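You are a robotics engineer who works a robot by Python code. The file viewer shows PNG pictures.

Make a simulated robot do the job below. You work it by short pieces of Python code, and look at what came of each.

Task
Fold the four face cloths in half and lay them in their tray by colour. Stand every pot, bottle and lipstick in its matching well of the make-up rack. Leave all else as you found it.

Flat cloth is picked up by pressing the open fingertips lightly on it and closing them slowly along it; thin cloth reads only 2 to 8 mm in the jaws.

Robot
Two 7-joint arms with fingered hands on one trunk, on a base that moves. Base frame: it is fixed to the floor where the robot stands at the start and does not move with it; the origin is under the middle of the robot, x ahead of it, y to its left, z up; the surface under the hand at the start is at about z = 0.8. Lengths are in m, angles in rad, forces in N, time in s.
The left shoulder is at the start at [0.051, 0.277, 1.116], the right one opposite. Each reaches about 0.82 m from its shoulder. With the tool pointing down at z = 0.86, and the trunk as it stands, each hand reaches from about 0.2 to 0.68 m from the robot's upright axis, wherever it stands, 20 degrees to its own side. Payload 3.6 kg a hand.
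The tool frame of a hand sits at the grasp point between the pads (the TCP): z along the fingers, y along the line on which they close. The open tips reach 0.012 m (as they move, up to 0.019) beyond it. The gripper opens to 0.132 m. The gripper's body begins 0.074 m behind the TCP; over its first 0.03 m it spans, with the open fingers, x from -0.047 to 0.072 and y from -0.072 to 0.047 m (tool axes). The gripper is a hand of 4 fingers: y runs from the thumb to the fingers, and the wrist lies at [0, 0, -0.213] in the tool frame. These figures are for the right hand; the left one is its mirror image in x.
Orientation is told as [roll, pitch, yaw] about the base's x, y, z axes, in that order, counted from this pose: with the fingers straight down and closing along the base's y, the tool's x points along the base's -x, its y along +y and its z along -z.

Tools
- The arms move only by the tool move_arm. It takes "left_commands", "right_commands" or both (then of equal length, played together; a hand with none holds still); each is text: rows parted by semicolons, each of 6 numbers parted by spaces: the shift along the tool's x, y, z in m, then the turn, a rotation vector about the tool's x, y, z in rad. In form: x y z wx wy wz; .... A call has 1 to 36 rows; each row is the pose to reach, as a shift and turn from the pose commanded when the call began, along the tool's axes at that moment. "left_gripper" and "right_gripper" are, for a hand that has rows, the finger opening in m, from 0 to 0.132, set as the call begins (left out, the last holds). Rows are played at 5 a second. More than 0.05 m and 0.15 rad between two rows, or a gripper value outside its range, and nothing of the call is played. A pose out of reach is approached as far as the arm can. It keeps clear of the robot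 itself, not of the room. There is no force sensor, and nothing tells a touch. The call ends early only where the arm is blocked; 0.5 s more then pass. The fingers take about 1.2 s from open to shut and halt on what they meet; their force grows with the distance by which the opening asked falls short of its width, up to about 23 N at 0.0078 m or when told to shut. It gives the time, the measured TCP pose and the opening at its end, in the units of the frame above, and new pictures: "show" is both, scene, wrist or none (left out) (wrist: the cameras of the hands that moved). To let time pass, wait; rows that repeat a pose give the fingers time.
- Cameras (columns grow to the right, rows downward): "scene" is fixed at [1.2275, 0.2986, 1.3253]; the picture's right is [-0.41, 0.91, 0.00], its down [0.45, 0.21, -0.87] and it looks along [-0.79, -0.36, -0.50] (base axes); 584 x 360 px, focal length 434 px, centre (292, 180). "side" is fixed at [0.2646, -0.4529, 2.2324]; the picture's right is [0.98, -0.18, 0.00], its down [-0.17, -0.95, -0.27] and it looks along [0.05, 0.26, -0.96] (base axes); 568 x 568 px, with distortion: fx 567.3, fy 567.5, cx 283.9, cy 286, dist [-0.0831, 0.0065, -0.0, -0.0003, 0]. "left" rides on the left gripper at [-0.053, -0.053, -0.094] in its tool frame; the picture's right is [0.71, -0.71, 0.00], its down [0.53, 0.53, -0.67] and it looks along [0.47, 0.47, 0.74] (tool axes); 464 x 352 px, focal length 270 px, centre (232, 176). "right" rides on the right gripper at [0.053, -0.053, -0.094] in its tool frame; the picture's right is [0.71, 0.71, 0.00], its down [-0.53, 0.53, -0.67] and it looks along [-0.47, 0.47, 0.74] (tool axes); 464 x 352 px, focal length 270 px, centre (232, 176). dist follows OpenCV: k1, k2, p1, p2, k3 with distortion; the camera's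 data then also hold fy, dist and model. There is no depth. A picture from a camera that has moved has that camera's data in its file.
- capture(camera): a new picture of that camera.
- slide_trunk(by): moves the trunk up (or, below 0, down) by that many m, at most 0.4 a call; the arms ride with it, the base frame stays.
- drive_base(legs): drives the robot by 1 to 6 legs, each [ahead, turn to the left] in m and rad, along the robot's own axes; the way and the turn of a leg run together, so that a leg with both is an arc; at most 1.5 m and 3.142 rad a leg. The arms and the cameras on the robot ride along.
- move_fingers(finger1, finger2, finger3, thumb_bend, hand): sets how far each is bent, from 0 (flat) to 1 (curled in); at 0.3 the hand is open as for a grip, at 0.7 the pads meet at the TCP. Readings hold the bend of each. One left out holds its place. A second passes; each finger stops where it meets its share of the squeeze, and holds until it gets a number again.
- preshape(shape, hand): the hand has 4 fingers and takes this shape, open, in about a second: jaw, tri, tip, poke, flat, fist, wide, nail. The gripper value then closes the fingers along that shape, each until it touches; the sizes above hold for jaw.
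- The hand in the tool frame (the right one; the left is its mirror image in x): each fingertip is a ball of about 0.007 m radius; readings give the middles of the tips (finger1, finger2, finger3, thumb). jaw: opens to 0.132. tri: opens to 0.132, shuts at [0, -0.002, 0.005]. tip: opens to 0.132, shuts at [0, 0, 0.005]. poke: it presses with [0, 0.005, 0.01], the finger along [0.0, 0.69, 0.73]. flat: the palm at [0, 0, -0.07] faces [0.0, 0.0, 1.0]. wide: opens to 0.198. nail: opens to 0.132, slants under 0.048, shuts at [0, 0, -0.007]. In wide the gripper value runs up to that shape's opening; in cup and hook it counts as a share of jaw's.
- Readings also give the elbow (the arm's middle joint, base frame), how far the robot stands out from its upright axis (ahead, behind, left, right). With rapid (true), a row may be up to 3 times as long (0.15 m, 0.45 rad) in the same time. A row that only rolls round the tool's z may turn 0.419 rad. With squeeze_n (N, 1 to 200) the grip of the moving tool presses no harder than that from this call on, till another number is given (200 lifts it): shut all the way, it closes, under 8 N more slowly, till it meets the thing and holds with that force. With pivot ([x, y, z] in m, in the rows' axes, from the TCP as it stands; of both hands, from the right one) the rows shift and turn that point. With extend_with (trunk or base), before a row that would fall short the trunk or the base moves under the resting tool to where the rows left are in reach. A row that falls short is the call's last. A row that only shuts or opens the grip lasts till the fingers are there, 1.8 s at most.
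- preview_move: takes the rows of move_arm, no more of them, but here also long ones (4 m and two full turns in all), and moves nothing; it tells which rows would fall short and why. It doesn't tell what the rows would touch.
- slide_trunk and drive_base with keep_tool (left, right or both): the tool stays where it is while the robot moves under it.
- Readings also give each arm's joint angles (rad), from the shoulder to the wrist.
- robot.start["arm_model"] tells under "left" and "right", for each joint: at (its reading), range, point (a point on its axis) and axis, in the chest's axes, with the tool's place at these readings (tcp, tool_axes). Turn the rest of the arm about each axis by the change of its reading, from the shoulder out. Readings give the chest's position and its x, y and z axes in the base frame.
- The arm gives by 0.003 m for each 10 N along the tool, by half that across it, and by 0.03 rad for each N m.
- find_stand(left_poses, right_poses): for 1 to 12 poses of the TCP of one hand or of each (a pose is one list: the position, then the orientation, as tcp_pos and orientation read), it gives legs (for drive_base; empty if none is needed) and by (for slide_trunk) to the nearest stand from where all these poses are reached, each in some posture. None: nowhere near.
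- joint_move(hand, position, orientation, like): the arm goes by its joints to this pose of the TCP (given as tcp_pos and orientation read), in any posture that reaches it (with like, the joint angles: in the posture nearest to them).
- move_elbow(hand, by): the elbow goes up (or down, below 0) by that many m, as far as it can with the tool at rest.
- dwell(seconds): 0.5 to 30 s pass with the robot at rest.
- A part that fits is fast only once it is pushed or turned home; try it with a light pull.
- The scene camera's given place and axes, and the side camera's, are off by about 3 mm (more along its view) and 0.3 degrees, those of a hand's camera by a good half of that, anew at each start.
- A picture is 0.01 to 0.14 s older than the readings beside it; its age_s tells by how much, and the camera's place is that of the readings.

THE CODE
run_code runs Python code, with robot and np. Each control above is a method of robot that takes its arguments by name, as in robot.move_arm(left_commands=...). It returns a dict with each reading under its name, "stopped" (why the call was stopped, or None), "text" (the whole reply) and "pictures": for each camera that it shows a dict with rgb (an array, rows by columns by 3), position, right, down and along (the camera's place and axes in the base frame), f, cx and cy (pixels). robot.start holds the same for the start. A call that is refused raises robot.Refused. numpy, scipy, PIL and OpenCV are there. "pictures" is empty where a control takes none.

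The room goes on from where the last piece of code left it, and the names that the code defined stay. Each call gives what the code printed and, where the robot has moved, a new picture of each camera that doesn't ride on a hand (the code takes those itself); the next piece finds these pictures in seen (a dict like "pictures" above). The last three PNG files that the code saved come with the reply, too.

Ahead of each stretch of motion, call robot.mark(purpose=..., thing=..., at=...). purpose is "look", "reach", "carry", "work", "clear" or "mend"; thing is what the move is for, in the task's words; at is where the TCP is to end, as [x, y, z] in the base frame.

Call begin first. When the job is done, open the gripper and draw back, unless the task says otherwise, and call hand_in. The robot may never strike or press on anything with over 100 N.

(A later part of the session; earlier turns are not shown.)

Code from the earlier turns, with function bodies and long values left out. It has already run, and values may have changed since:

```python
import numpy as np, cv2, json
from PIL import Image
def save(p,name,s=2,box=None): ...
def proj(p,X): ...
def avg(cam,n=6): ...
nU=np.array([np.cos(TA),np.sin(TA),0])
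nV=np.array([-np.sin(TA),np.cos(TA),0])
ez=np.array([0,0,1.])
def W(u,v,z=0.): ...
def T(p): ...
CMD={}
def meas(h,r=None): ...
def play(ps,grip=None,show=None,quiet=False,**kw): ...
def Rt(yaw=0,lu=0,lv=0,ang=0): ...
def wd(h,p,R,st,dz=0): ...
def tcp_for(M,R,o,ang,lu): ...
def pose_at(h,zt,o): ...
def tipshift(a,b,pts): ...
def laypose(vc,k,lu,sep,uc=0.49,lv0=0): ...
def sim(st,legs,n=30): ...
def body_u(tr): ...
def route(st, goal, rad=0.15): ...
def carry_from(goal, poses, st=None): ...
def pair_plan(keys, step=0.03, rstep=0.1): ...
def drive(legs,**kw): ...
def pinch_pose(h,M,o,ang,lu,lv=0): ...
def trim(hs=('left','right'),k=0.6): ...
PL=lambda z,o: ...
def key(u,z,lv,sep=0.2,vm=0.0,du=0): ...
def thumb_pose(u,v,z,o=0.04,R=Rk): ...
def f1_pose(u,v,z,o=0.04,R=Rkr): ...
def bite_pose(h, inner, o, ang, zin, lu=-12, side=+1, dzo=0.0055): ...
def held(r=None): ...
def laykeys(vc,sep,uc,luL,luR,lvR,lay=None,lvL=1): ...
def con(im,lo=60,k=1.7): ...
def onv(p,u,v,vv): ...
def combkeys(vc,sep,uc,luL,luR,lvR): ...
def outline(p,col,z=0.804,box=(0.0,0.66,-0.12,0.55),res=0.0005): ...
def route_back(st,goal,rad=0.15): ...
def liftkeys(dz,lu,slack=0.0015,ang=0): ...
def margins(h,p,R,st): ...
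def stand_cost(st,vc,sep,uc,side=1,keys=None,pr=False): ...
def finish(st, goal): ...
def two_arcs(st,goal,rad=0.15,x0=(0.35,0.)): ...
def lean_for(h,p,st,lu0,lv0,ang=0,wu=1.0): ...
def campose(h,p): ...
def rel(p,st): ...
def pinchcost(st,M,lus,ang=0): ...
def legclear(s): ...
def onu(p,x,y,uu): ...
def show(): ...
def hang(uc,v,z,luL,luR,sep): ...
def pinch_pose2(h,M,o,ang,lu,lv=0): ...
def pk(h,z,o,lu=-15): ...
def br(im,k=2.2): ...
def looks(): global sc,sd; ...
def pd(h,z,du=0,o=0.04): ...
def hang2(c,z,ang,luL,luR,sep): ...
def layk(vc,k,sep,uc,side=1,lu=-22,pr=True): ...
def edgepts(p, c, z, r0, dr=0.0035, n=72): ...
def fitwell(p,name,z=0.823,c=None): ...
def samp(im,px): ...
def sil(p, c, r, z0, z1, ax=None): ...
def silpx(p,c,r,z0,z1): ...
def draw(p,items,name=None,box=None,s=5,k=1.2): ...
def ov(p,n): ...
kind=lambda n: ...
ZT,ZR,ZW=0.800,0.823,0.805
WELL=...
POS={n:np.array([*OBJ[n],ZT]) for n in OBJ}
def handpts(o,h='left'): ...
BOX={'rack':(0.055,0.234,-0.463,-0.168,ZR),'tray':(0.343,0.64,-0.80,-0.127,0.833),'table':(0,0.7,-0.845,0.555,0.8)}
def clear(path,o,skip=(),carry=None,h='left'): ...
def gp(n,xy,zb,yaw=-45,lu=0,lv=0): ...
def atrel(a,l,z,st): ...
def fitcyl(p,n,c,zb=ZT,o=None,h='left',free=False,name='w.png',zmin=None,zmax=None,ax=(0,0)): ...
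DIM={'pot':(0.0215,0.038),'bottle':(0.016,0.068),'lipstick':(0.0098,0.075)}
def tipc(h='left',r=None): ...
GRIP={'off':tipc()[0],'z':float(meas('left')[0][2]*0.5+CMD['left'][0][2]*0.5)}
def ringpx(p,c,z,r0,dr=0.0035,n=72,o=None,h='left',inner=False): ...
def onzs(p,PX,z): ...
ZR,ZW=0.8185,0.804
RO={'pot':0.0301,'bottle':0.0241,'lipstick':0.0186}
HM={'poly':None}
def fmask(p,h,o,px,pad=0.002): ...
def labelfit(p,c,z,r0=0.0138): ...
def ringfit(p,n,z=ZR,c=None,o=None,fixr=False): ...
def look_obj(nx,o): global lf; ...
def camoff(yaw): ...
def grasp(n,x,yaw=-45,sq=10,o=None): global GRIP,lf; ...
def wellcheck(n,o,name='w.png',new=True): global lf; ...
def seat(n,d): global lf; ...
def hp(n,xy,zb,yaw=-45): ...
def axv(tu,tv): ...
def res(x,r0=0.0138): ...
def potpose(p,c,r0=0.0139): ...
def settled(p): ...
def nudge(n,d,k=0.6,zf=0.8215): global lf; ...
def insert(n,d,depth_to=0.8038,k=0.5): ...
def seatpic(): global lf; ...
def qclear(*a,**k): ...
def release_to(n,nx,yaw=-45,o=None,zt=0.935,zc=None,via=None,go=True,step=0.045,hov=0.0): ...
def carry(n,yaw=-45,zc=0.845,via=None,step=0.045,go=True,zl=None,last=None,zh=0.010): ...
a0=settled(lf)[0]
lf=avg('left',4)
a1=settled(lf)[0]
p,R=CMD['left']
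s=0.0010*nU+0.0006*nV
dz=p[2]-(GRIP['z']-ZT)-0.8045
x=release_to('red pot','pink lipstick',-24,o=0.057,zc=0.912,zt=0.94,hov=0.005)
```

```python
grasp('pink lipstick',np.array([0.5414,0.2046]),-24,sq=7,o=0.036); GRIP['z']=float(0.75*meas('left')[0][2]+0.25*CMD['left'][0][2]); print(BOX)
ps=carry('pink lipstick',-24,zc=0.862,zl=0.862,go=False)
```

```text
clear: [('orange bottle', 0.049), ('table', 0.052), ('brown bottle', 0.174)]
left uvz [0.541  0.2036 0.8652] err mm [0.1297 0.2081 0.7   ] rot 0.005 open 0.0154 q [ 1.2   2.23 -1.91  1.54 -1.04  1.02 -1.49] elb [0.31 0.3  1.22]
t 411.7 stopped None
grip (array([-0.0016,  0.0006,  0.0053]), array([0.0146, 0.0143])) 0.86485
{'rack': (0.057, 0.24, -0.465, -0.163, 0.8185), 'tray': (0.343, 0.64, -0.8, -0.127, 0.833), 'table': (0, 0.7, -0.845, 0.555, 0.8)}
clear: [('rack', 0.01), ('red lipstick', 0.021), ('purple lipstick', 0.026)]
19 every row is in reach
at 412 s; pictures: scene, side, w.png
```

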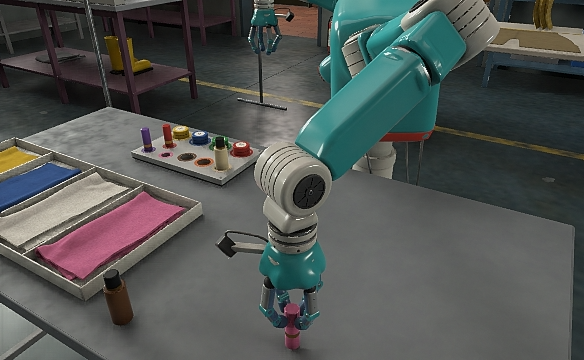

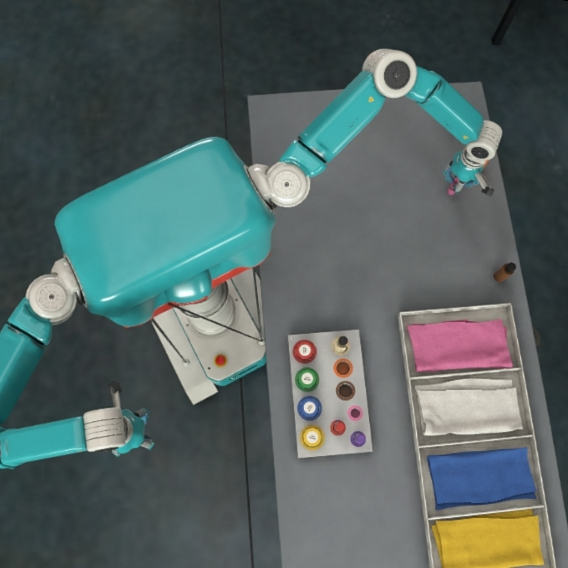

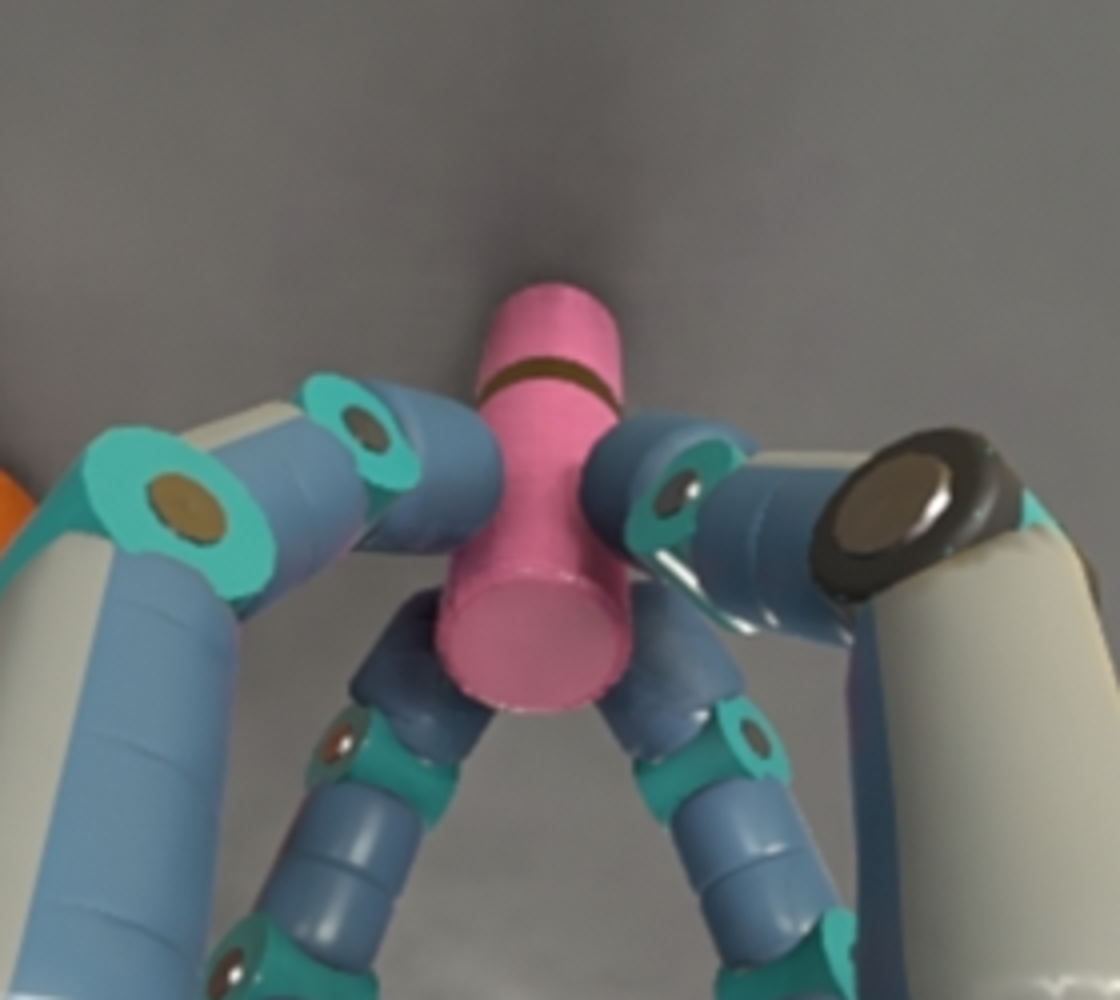

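```python
d=carry('pink lipstick',-24,zc=0.862,zl=0.862,zh=0.008); print(T(settled(lf)[0]).round(4),T(CMD['left'][0]).round(4))
```

```text
clear: [('rack', 0.008), ('red lipstick', 0.019), ('purple lipstick', 0.024)]
19 every row is in reach
left uvz [ 0.2068 -0.373   0.8904] err mm [ 3.5263 -2.7897 -1.125 ] rot 0.007 open 0.0163 q [ 1.51  0.8  -1.33  1.36 -1.52  1.51  0.03] elb [ 0.31 -0.1   1.12]
t 416.0 stopped None
pink lipstick fit [ 0.213  -0.3766  0.0102  0.    ] n 15 mad px 1.0
pink lipstick fit [ 0.2122 -0.378   0.0102  0.    ] n 18 mad px 1.0
foot by touch [ 0.2088 -0.3737  0.8254] by camera [ 0.2122 -0.378 ] well map [ 0.2053 -0.3695] seen (array([ 0.2043, -0.3692,  0.0186]), 17, 0.08)
[('red pot', [-1.8, 1.4], 31), ('yellow pot', [-0.6, -0.1], 26), ('orange bottle', [-1.6, 0.8], 32), ('red lipstick', [-0.7, 0.0], 47), ('purple lipstick', [-0.9, 0.8], 15)]
well - foot, mm: camera [-7.9  8.8] touch [-4.5  4.5]
[ 0.207  -0.3732  0.8908] [ 0.2032 -0.3702  0.8915]
at 416 s; pictures: scene, side, w.png
```

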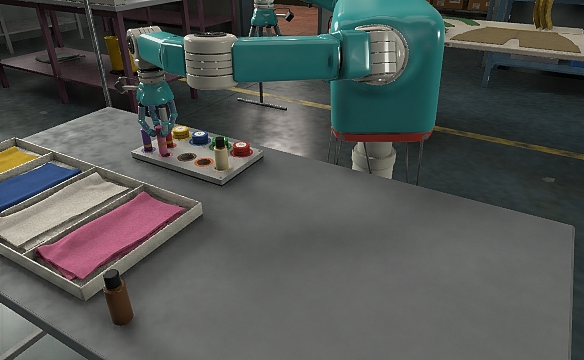

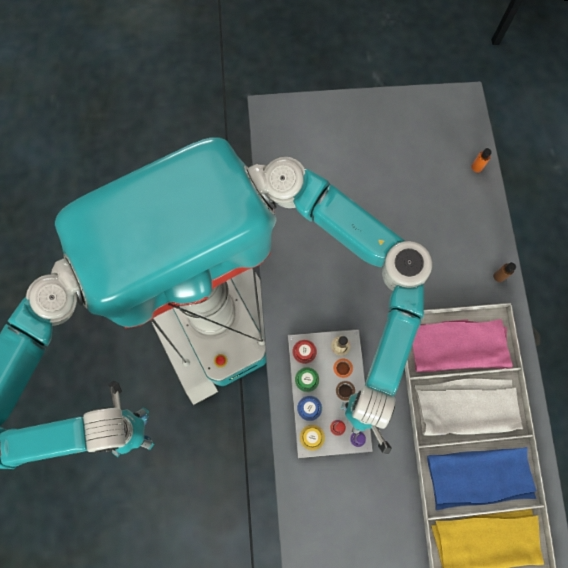

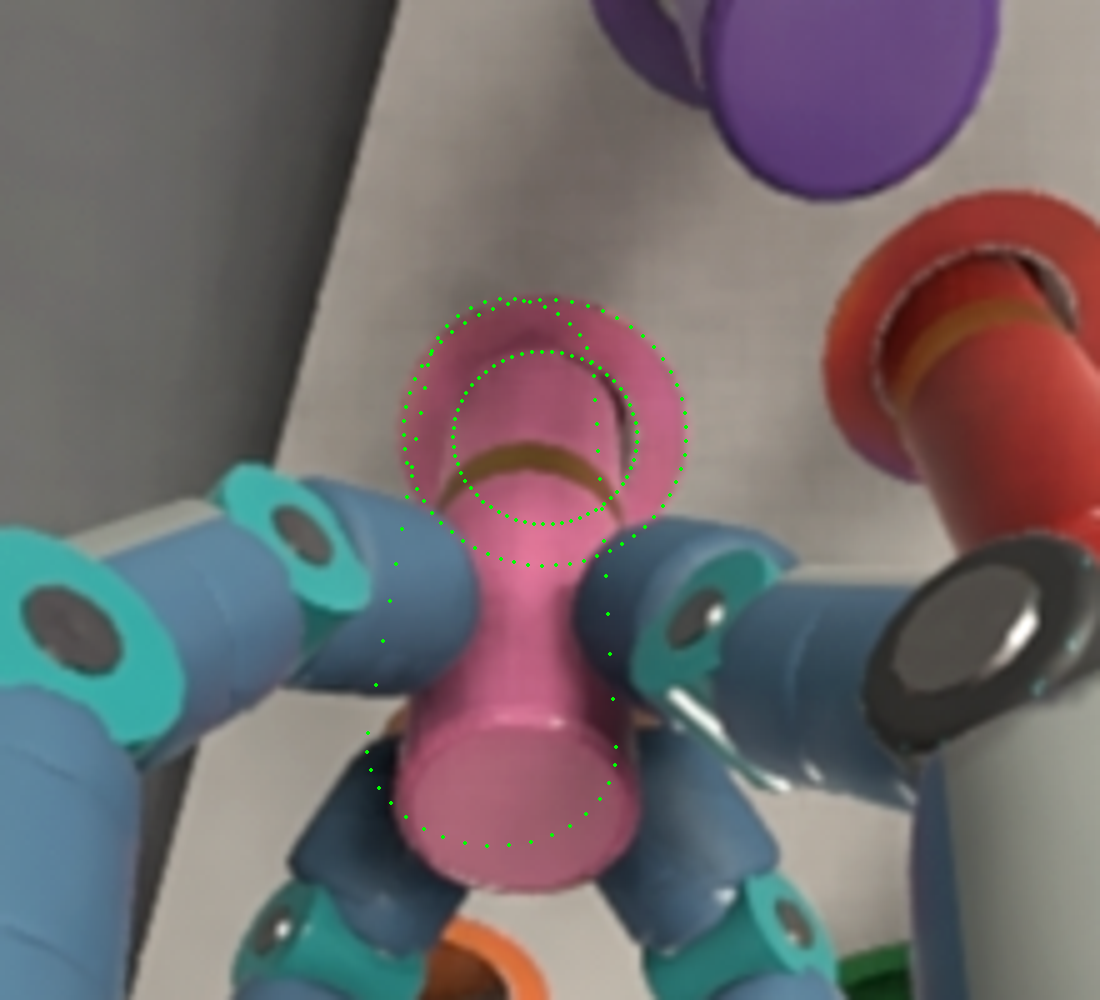

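```python
lf=avg('left',10); zb=settled(lf)[0][2]-(GRIP['z']-ZT); print(zb)
im=lf['rgb'].astype(float); g=im[...,1]*0.6+im[...,2]*0.4; sub=np.clip((im-[60,20,40])*1.9,0,255).astype(np.uint8)
a=Image.fromarray(sub).crop((198,62,266,122)).resize((68*12,60*12),Image.BICUBIC)
c=np.array([0.2077,-0.3732]); px=silpx(lf,c,0.0102,zb,zb+0.073)[0]
b=draw(dict(lf,rgb=sub),[px],None,(198,62,266,122),12,1.0)
Image.fromarray(np.concatenate([np.array(a),b],1)).save('w.png')
```

```text
0.8257434221130276
at 416 s; pictures: w.png
```

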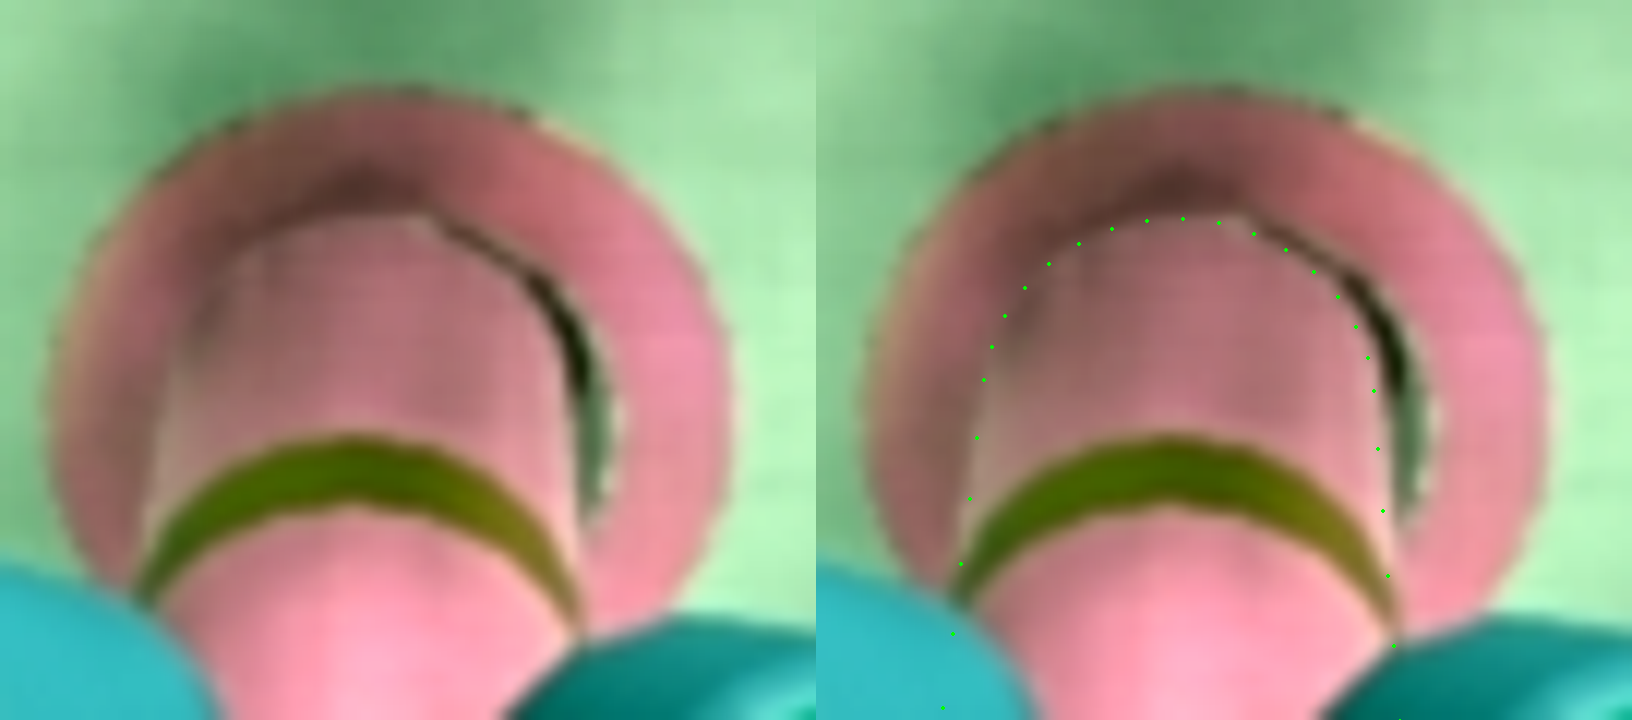

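```python
a0,R0=settled(lf); FOOT=R0.T@(W(0.2076,-0.3734,zb)-a0)
def relfoot(n,o,box=(198,62,266,122)):
    global lf
    lf=avg('left',6); a,R=settled(lf); f=T(a+R@FOOT); r,H=DIM[kind(n)]
    HM['poly']=cv2.convexHull(silpx(lf,f,r,f[2],f[2]+H)[0].astype(np.float32)); g=ringfit(lf,n,o=o,fixr=True); HM['poly']=None
    aa=np.linspace(0,2*np.pi,60); cw=g[0][:2]
    draw(lf,[silpx(lf,f,r,f[2],f[2]+H)[0]]+[proj(lf,W(cw[0]+rr*np.cos(aa),cw[1]+rr*np.sin(aa),np.full(60,ZR))) for rr in (RO[kind(n)],RO[kind(n)]-0.0065)],'w.png',box,12,1.2)
    print('foot',f.round(4),'ring',g,'well-foot',((cw-f[:2])*1000).round(1),'err',((T(a)-T(CMD['left'][0]))*1000).round(1)); return cw-f[:2]
p,R=CMD['left']; s=-0.0024*nU+0.0036*nV
play({'left':[(p+s-0.002*ez,R),(p+s-0.0042*ez,R)]},quiet=True); d=relfoot('pink lipstick',0.02)
```

```text
foot [ 0.2046 -0.3681  0.8224] ring (array([ 0.2044, -0.3683,  0.0186]), 48, 0.00022914889432005747) well-foot [-0.2 -0.2] err [ 3.1 -1.4  0.1]
at 417 s; pictures: scene, side, w.png
```

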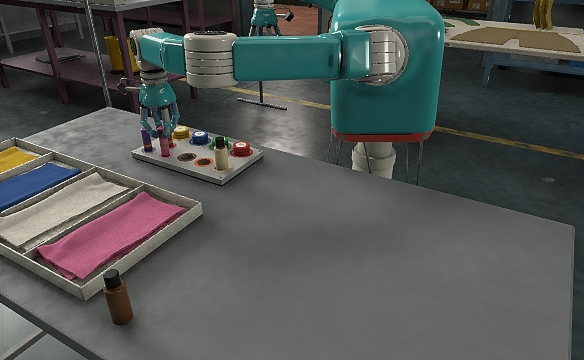

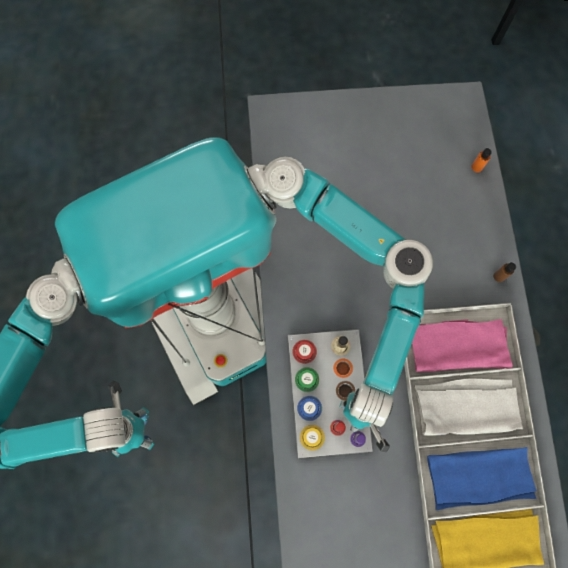

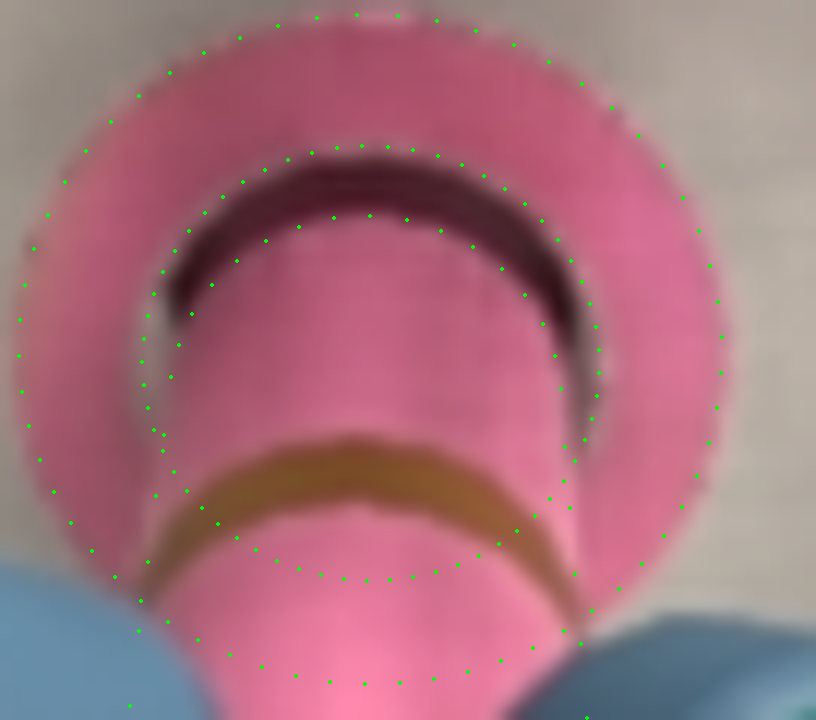

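```python
def lower(s,zt=0.8045):
    p,R=CMD['left']; s=s[0]*nU+s[1]*nV; dz=p[2]-(GRIP['z']-ZT)-zt
    play({'left':[(p+s*0.6-0.003*ez,R),(p+s-0.008*ez,R),(p+s-0.0135*ez,R),(p+s-dz*ez,R)]})
    print('tips',tipc(),'foot z by arm',round(meas('left')[0][2]-(GRIP['z']-ZT),4)); seatpic()
lower((0.0006,-0.0007))
print(clear([CMD['left']],0.034,skip=('pink lipstick',)))
```

```text
left uvz [ 0.2049 -0.3695  0.8703] err mm [ 3.4663 -2.1569  0.775 ] rot 0.511 open 0.0166 q [ 1.5   0.8  -1.37  1.38 -1.52  1.46  0.05] elb [ 0.3  -0.1   1.12]
t 418.2 stopped None
tips (array([-0.0021,  0.0004,  0.005 ]), array([0.0151, 0.0141])) foot z by arm 0.8053
clear: [('red lipstick', 0.006), ('purple lipstick', 0.015), ('rack', 0.039)]
0.006200281984464857
at 418 s; pictures: scene, side, w.png
```

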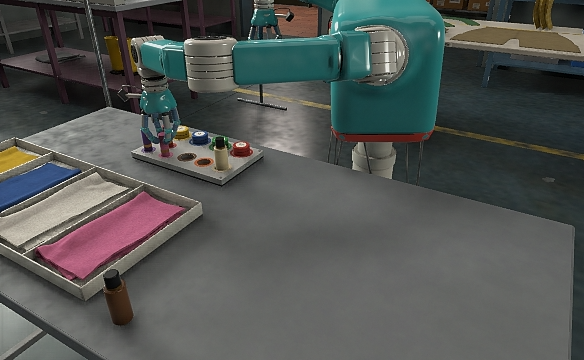

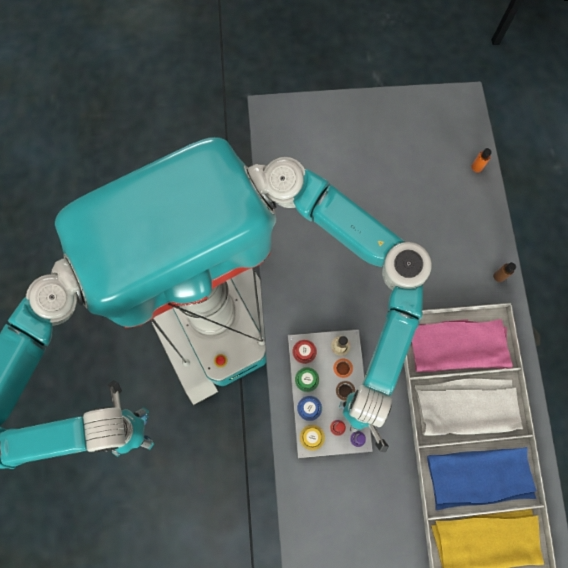

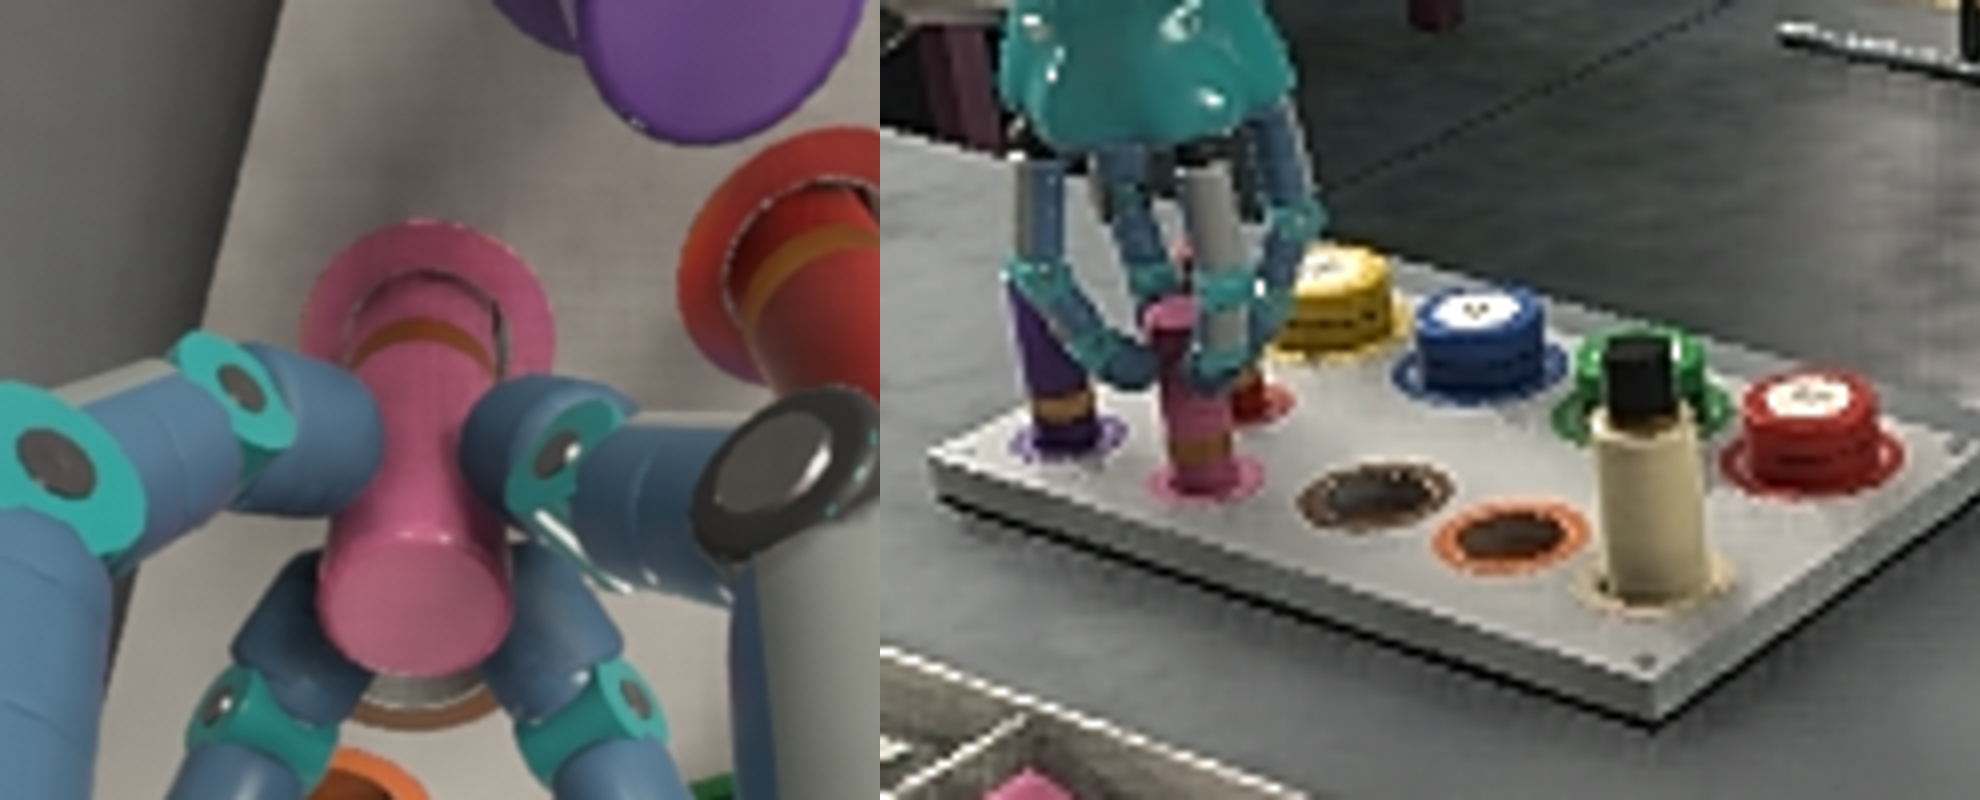

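```python
R0=np.diag([-1.,1,-1]); print(meas('left')[1].round(3),CMD['left'][1].round(3),Rt(-24).round(3))
import types
used=set()
for k,f in list(globals().items()):
    if isinstance(f,types.FunctionType) and f.__globals__ is globals(): used|=set(f.__code__.co_names)
print([k for k in ('a0','a1','s','p','R','c','e','E','D','o','d','x','x2','n','g','sub','a','b','px','zb','im','top','ft','S','st','legs','up','hv','wp','t','q','qq','r','pc','s0','p0','c0','C0','P0','far','out','best','m','h','rs','P','C','rr','so','res','f','Rm') if k in used])
```

```text
[[-0.872  0.49   0.002]
 [ 0.49   0.872 -0.005]
 [-0.004 -0.004 -1.   ]] [[-0.869  0.495  0.   ]
 [ 0.495  0.869  0.   ]
 [ 0.     0.    -1.   ]] [[-0.869  0.495  0.   ]
 [ 0.495  0.869  0.   ]
 [ 0.     0.    -1.   ]]
['D', 'o', 'x']
at 418 s; pictures: none, as the robot has not moved
```

```python
trim(('left',),0.5); CMD['left']=(CMD['left'][0],Rt(-24)) if False else CMD['left']
WELL['pink lipstick']=np.array([0.2053,-0.3695])
ps=release_to('pink lipstick','brown bottle',-30,o=0.035,zc=0.912,zt=0.94,hov=0.004,go=False)
print(T(CMD['left'][0]),T(meas('left')[0]))
```

```text
clear: [('red lipstick', 0.01), ('purple lipstick', 0.016), ('brown bottle', 0.017)]
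clear: [('pink lipstick', 0.003)]
16 every row is in reach
[ 0.2032 -0.3684  0.8699] [ 0.2049 -0.3695  0.8703]
at 418 s; pictures: scene, side
```

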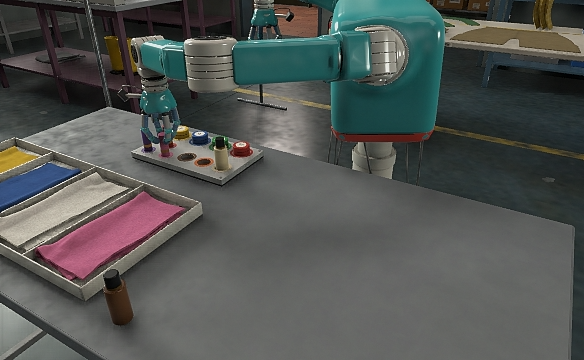

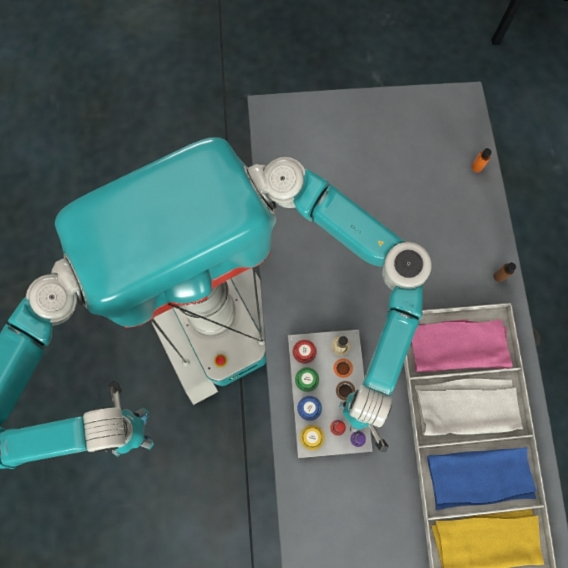

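```python
trim(('left',),0.6)
x=release_to('pink lipstick','brown bottle',-30,o=0.036,zc=0.912,zt=0.94,hov=0.004); x2=fitcyl(lf,'brown bottle',x,o=0.036,free=True,name=None)
```

```text
clear: [('red lipstick', 0.011), ('purple lipstick', 0.015), ('brown bottle', 0.017)]
clear: [('pink lipstick', 0.005)]
16 every row is in reach
left uvz [ 0.6305 -0.0503  0.9175] err mm [ 0.5045 -0.3184 -0.    ] rot 0.004 open 0.0359 q [ 1.19  1.51 -1.27  0.78 -1.33  1.52 -1.4 ] elb [0.39 0.11 1.14]
t 422.7 stopped None
brown bottle fit [ 0.6294 -0.0494  0.0155  0.    ] n 37 mad px 0.05
shift mm [-0.6  0.6]
brown bottle fit [ 0.6294 -0.0492  0.0156  0.    ] n 37 mad px 0.19
at 423 s; pictures: scene, side, w.png
```

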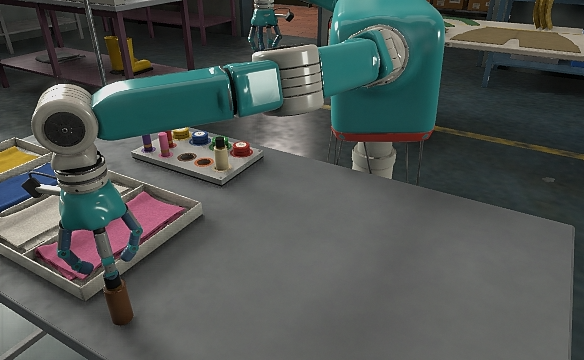

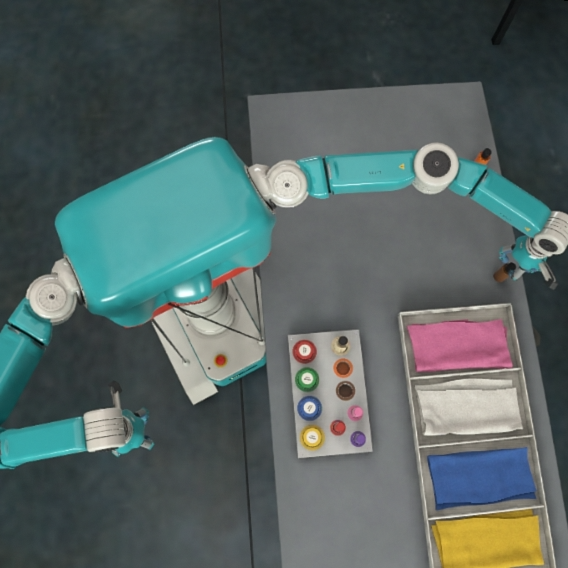

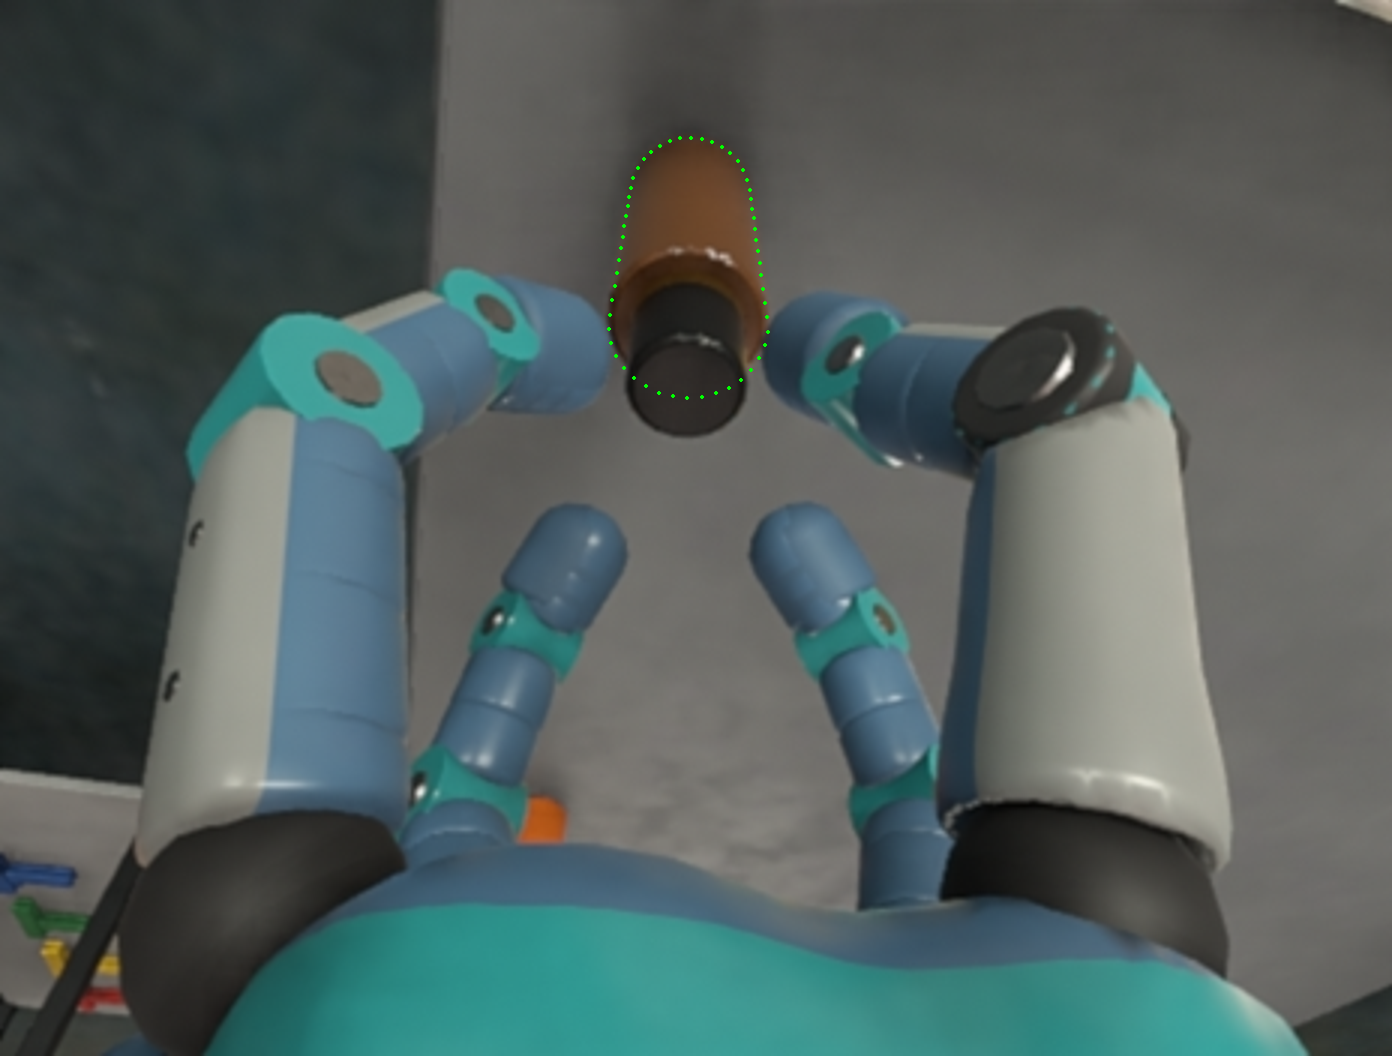

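```python
grasp('brown bottle',x,-30,sq=9,o=0.05); GRIP['z']=float(0.75*meas('left')[0][2]+0.25*CMD['left'][0][2])
ps=carry('brown bottle',-28,zc=0.86,zl=0.862,zh=0.008,go=False)
```

```text
clear: [('tray', 0.045), ('table', 0.049), ('orange bottle', 0.252)]
left uvz [ 0.6292 -0.0506  0.863 ] err mm [ 0.408  -0.0275  1.5   ] rot 0.006 open 0.0259 q [ 1.07  1.48 -1.27  0.8  -1.29  1.4  -1.39] elb [0.39 0.11 1.12]
t 426.0 stopped None
grip (array([-0.0014,  0.0009,  0.0052]), array([0.0199, 0.02  ])) 0.86225
clear: [('rack', 0.008), ('pink lipstick', 0.026), ('tray', 0.028)]
15 every row is in reach
at 426 s; pictures: scene, side, w.png
```

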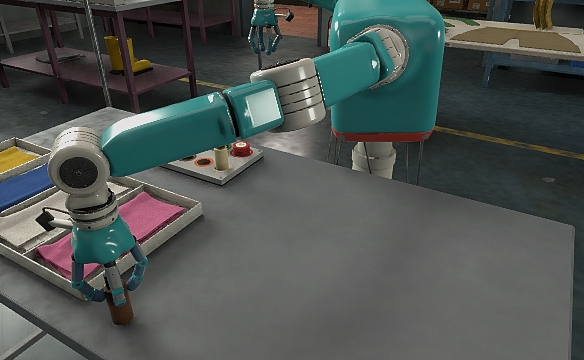

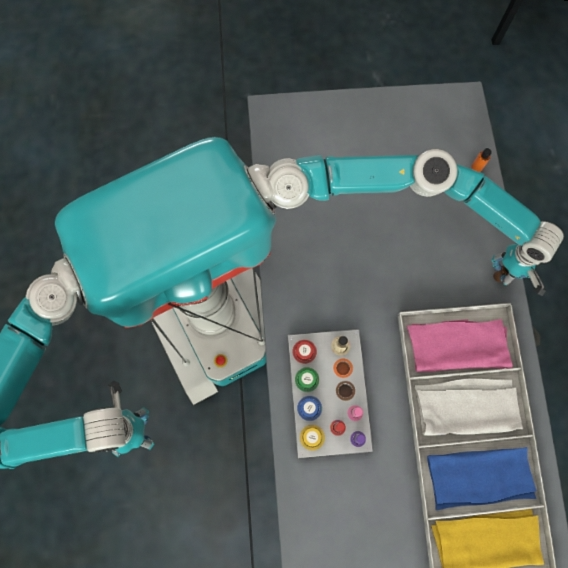

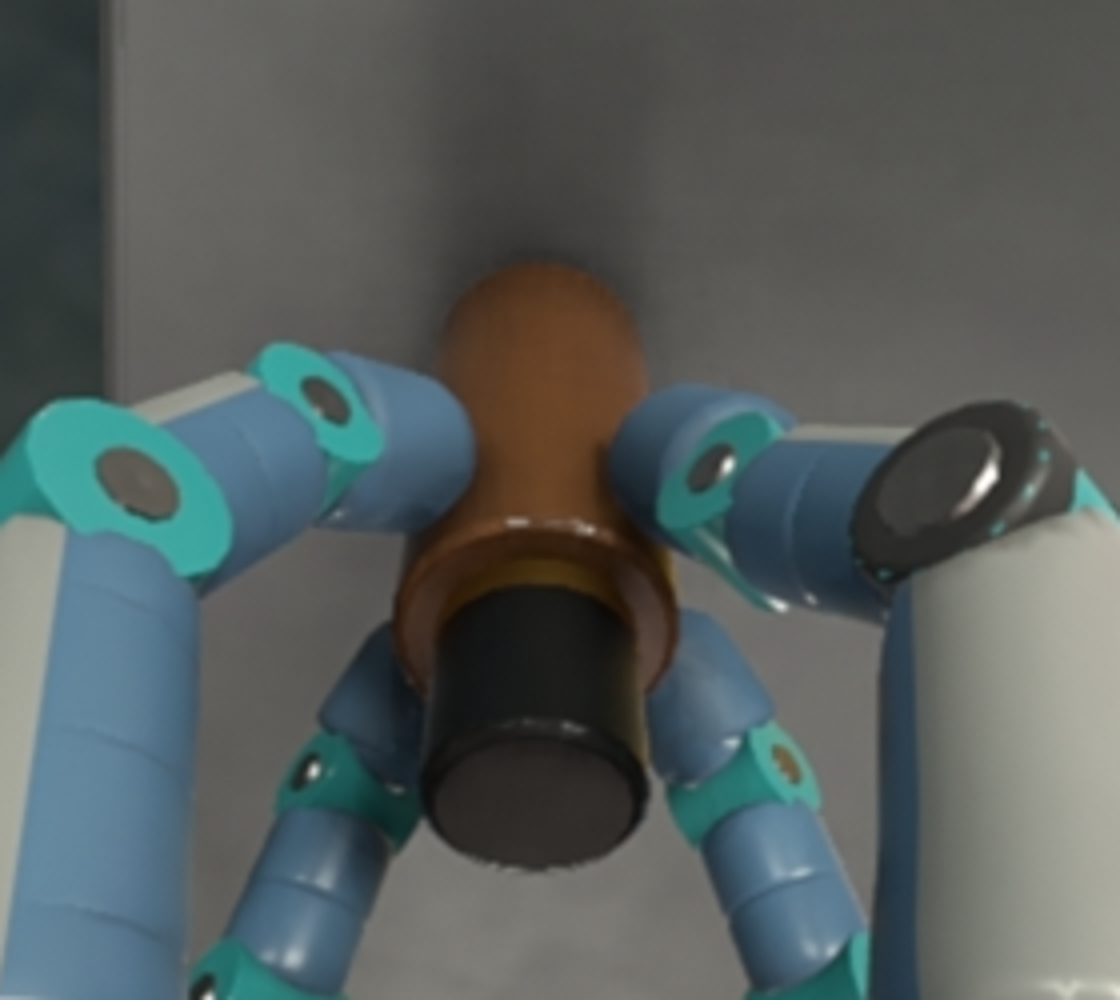

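```python
lf=avg('left',5); aa,RR=settled(lf); xf=fitcyl(lf,'brown bottle',POS['brown bottle'],o=0.03,name=None,zmax=0.83); FOOT=RR.T@(W(xf[0],xf[1],ZT)-aa); print(FOOT.round(4))
d=carry('brown bottle',-28,zc=0.86,zl=0.862,zh=0.007); d2=relfoot('brown bottle',0.03,(188,52,276,132))
```

```text
brown bottle fit [ 0.6303 -0.0477  0.0155  0.    ] n 19 mad px 0.21
[0.0001 0.002  0.0621]
clear: [('rack', 0.007), ('pink lipstick', 0.025), ('tray', 0.028)]
15 every row is in reach
left uvz [ 0.186  -0.3135  0.8877] err mm [ 0.7195  0.76   -0.425 ] rot 0.008 open 0.0267 q [ 1.49  0.94 -1.34  1.69 -1.5   1.47  0.14] elb [ 0.33 -0.06  1.13]
t 429.5 stopped None
brown bottle fit [ 0.1855 -0.3133  0.0155  0.    ] n 15 mad px 0.29
brown bottle fit [ 0.1855 -0.3134  0.0155  0.    ] n 14 mad px 0.33
foot by touch [ 0.1874 -0.3134  0.8251] by camera [ 0.1855 -0.3134] well map [ 0.1874 -0.3133] seen (array([ 0.1875, -0.3138,  0.0241]), 40, 0.18)
[('green pot', [-0.4, -0.0], 16), ('blue pot', [0.3, 1.3], 36)]
well - foot, mm: camera [ 2.1 -0.4] touch [ 0.2 -0.4]
foot [ 0.1859 -0.3123  0.8246] ring (array([ 0.1875, -0.3138,  0.0241]), 40, 0.00018667890642914476) well-foot [ 1.7 -1.4] err [ 0.   0.1 -1.4]
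at 429 s; pictures: scene, side, w.png
```

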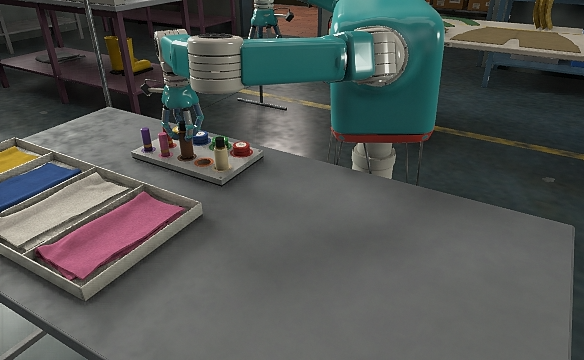

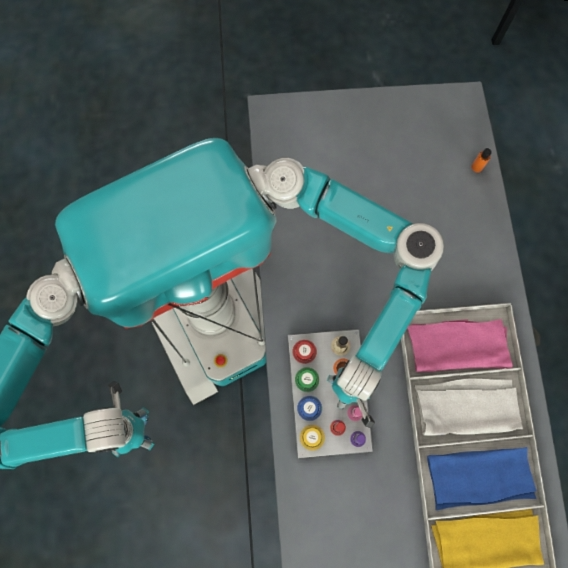

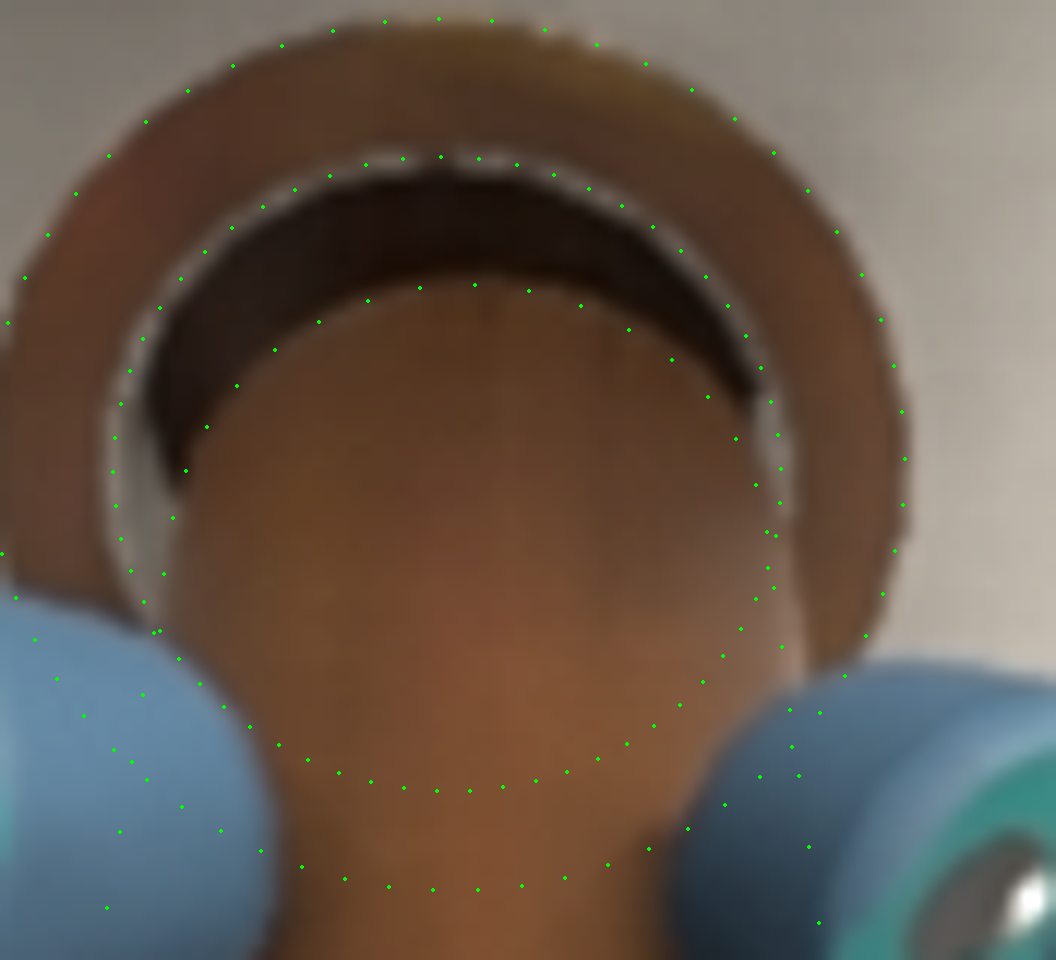

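```python
def lower(s,zt=0.8048):
    p,R=CMD['left']; s=s[0]*nU+s[1]*nV; dz=p[2]-(GRIP['z']-ZT)-zt
    play({'left':[(p+s-0.0015*ez,R),(p+s-0.005*ez,R),(p+s-0.011*ez,R),(p+s-(dz-0.003)*ez,R),(p+s-dz*ez,R)]})
    print('tips',tipc(),'foot z by arm',round(meas('left')[0][2]-(GRIP['z']-ZT),4)); seatpic()
lower((0.0022,-0.0005))
```

```text
left uvz [ 0.1867 -0.3155  0.8686] err mm [-0.7744 -0.7799  1.175 ] rot 0.004 open 0.0265 q [ 1.46  0.93 -1.36  1.68 -1.54  1.45  0.15] elb [ 0.33 -0.07  1.12]
t 431.0 stopped None
tips (array([-0.0014,  0.0009,  0.0053]), array([0.0199, 0.0201])) foot z by arm 0.806
at 431 s; pictures: scene, side, w.png
```

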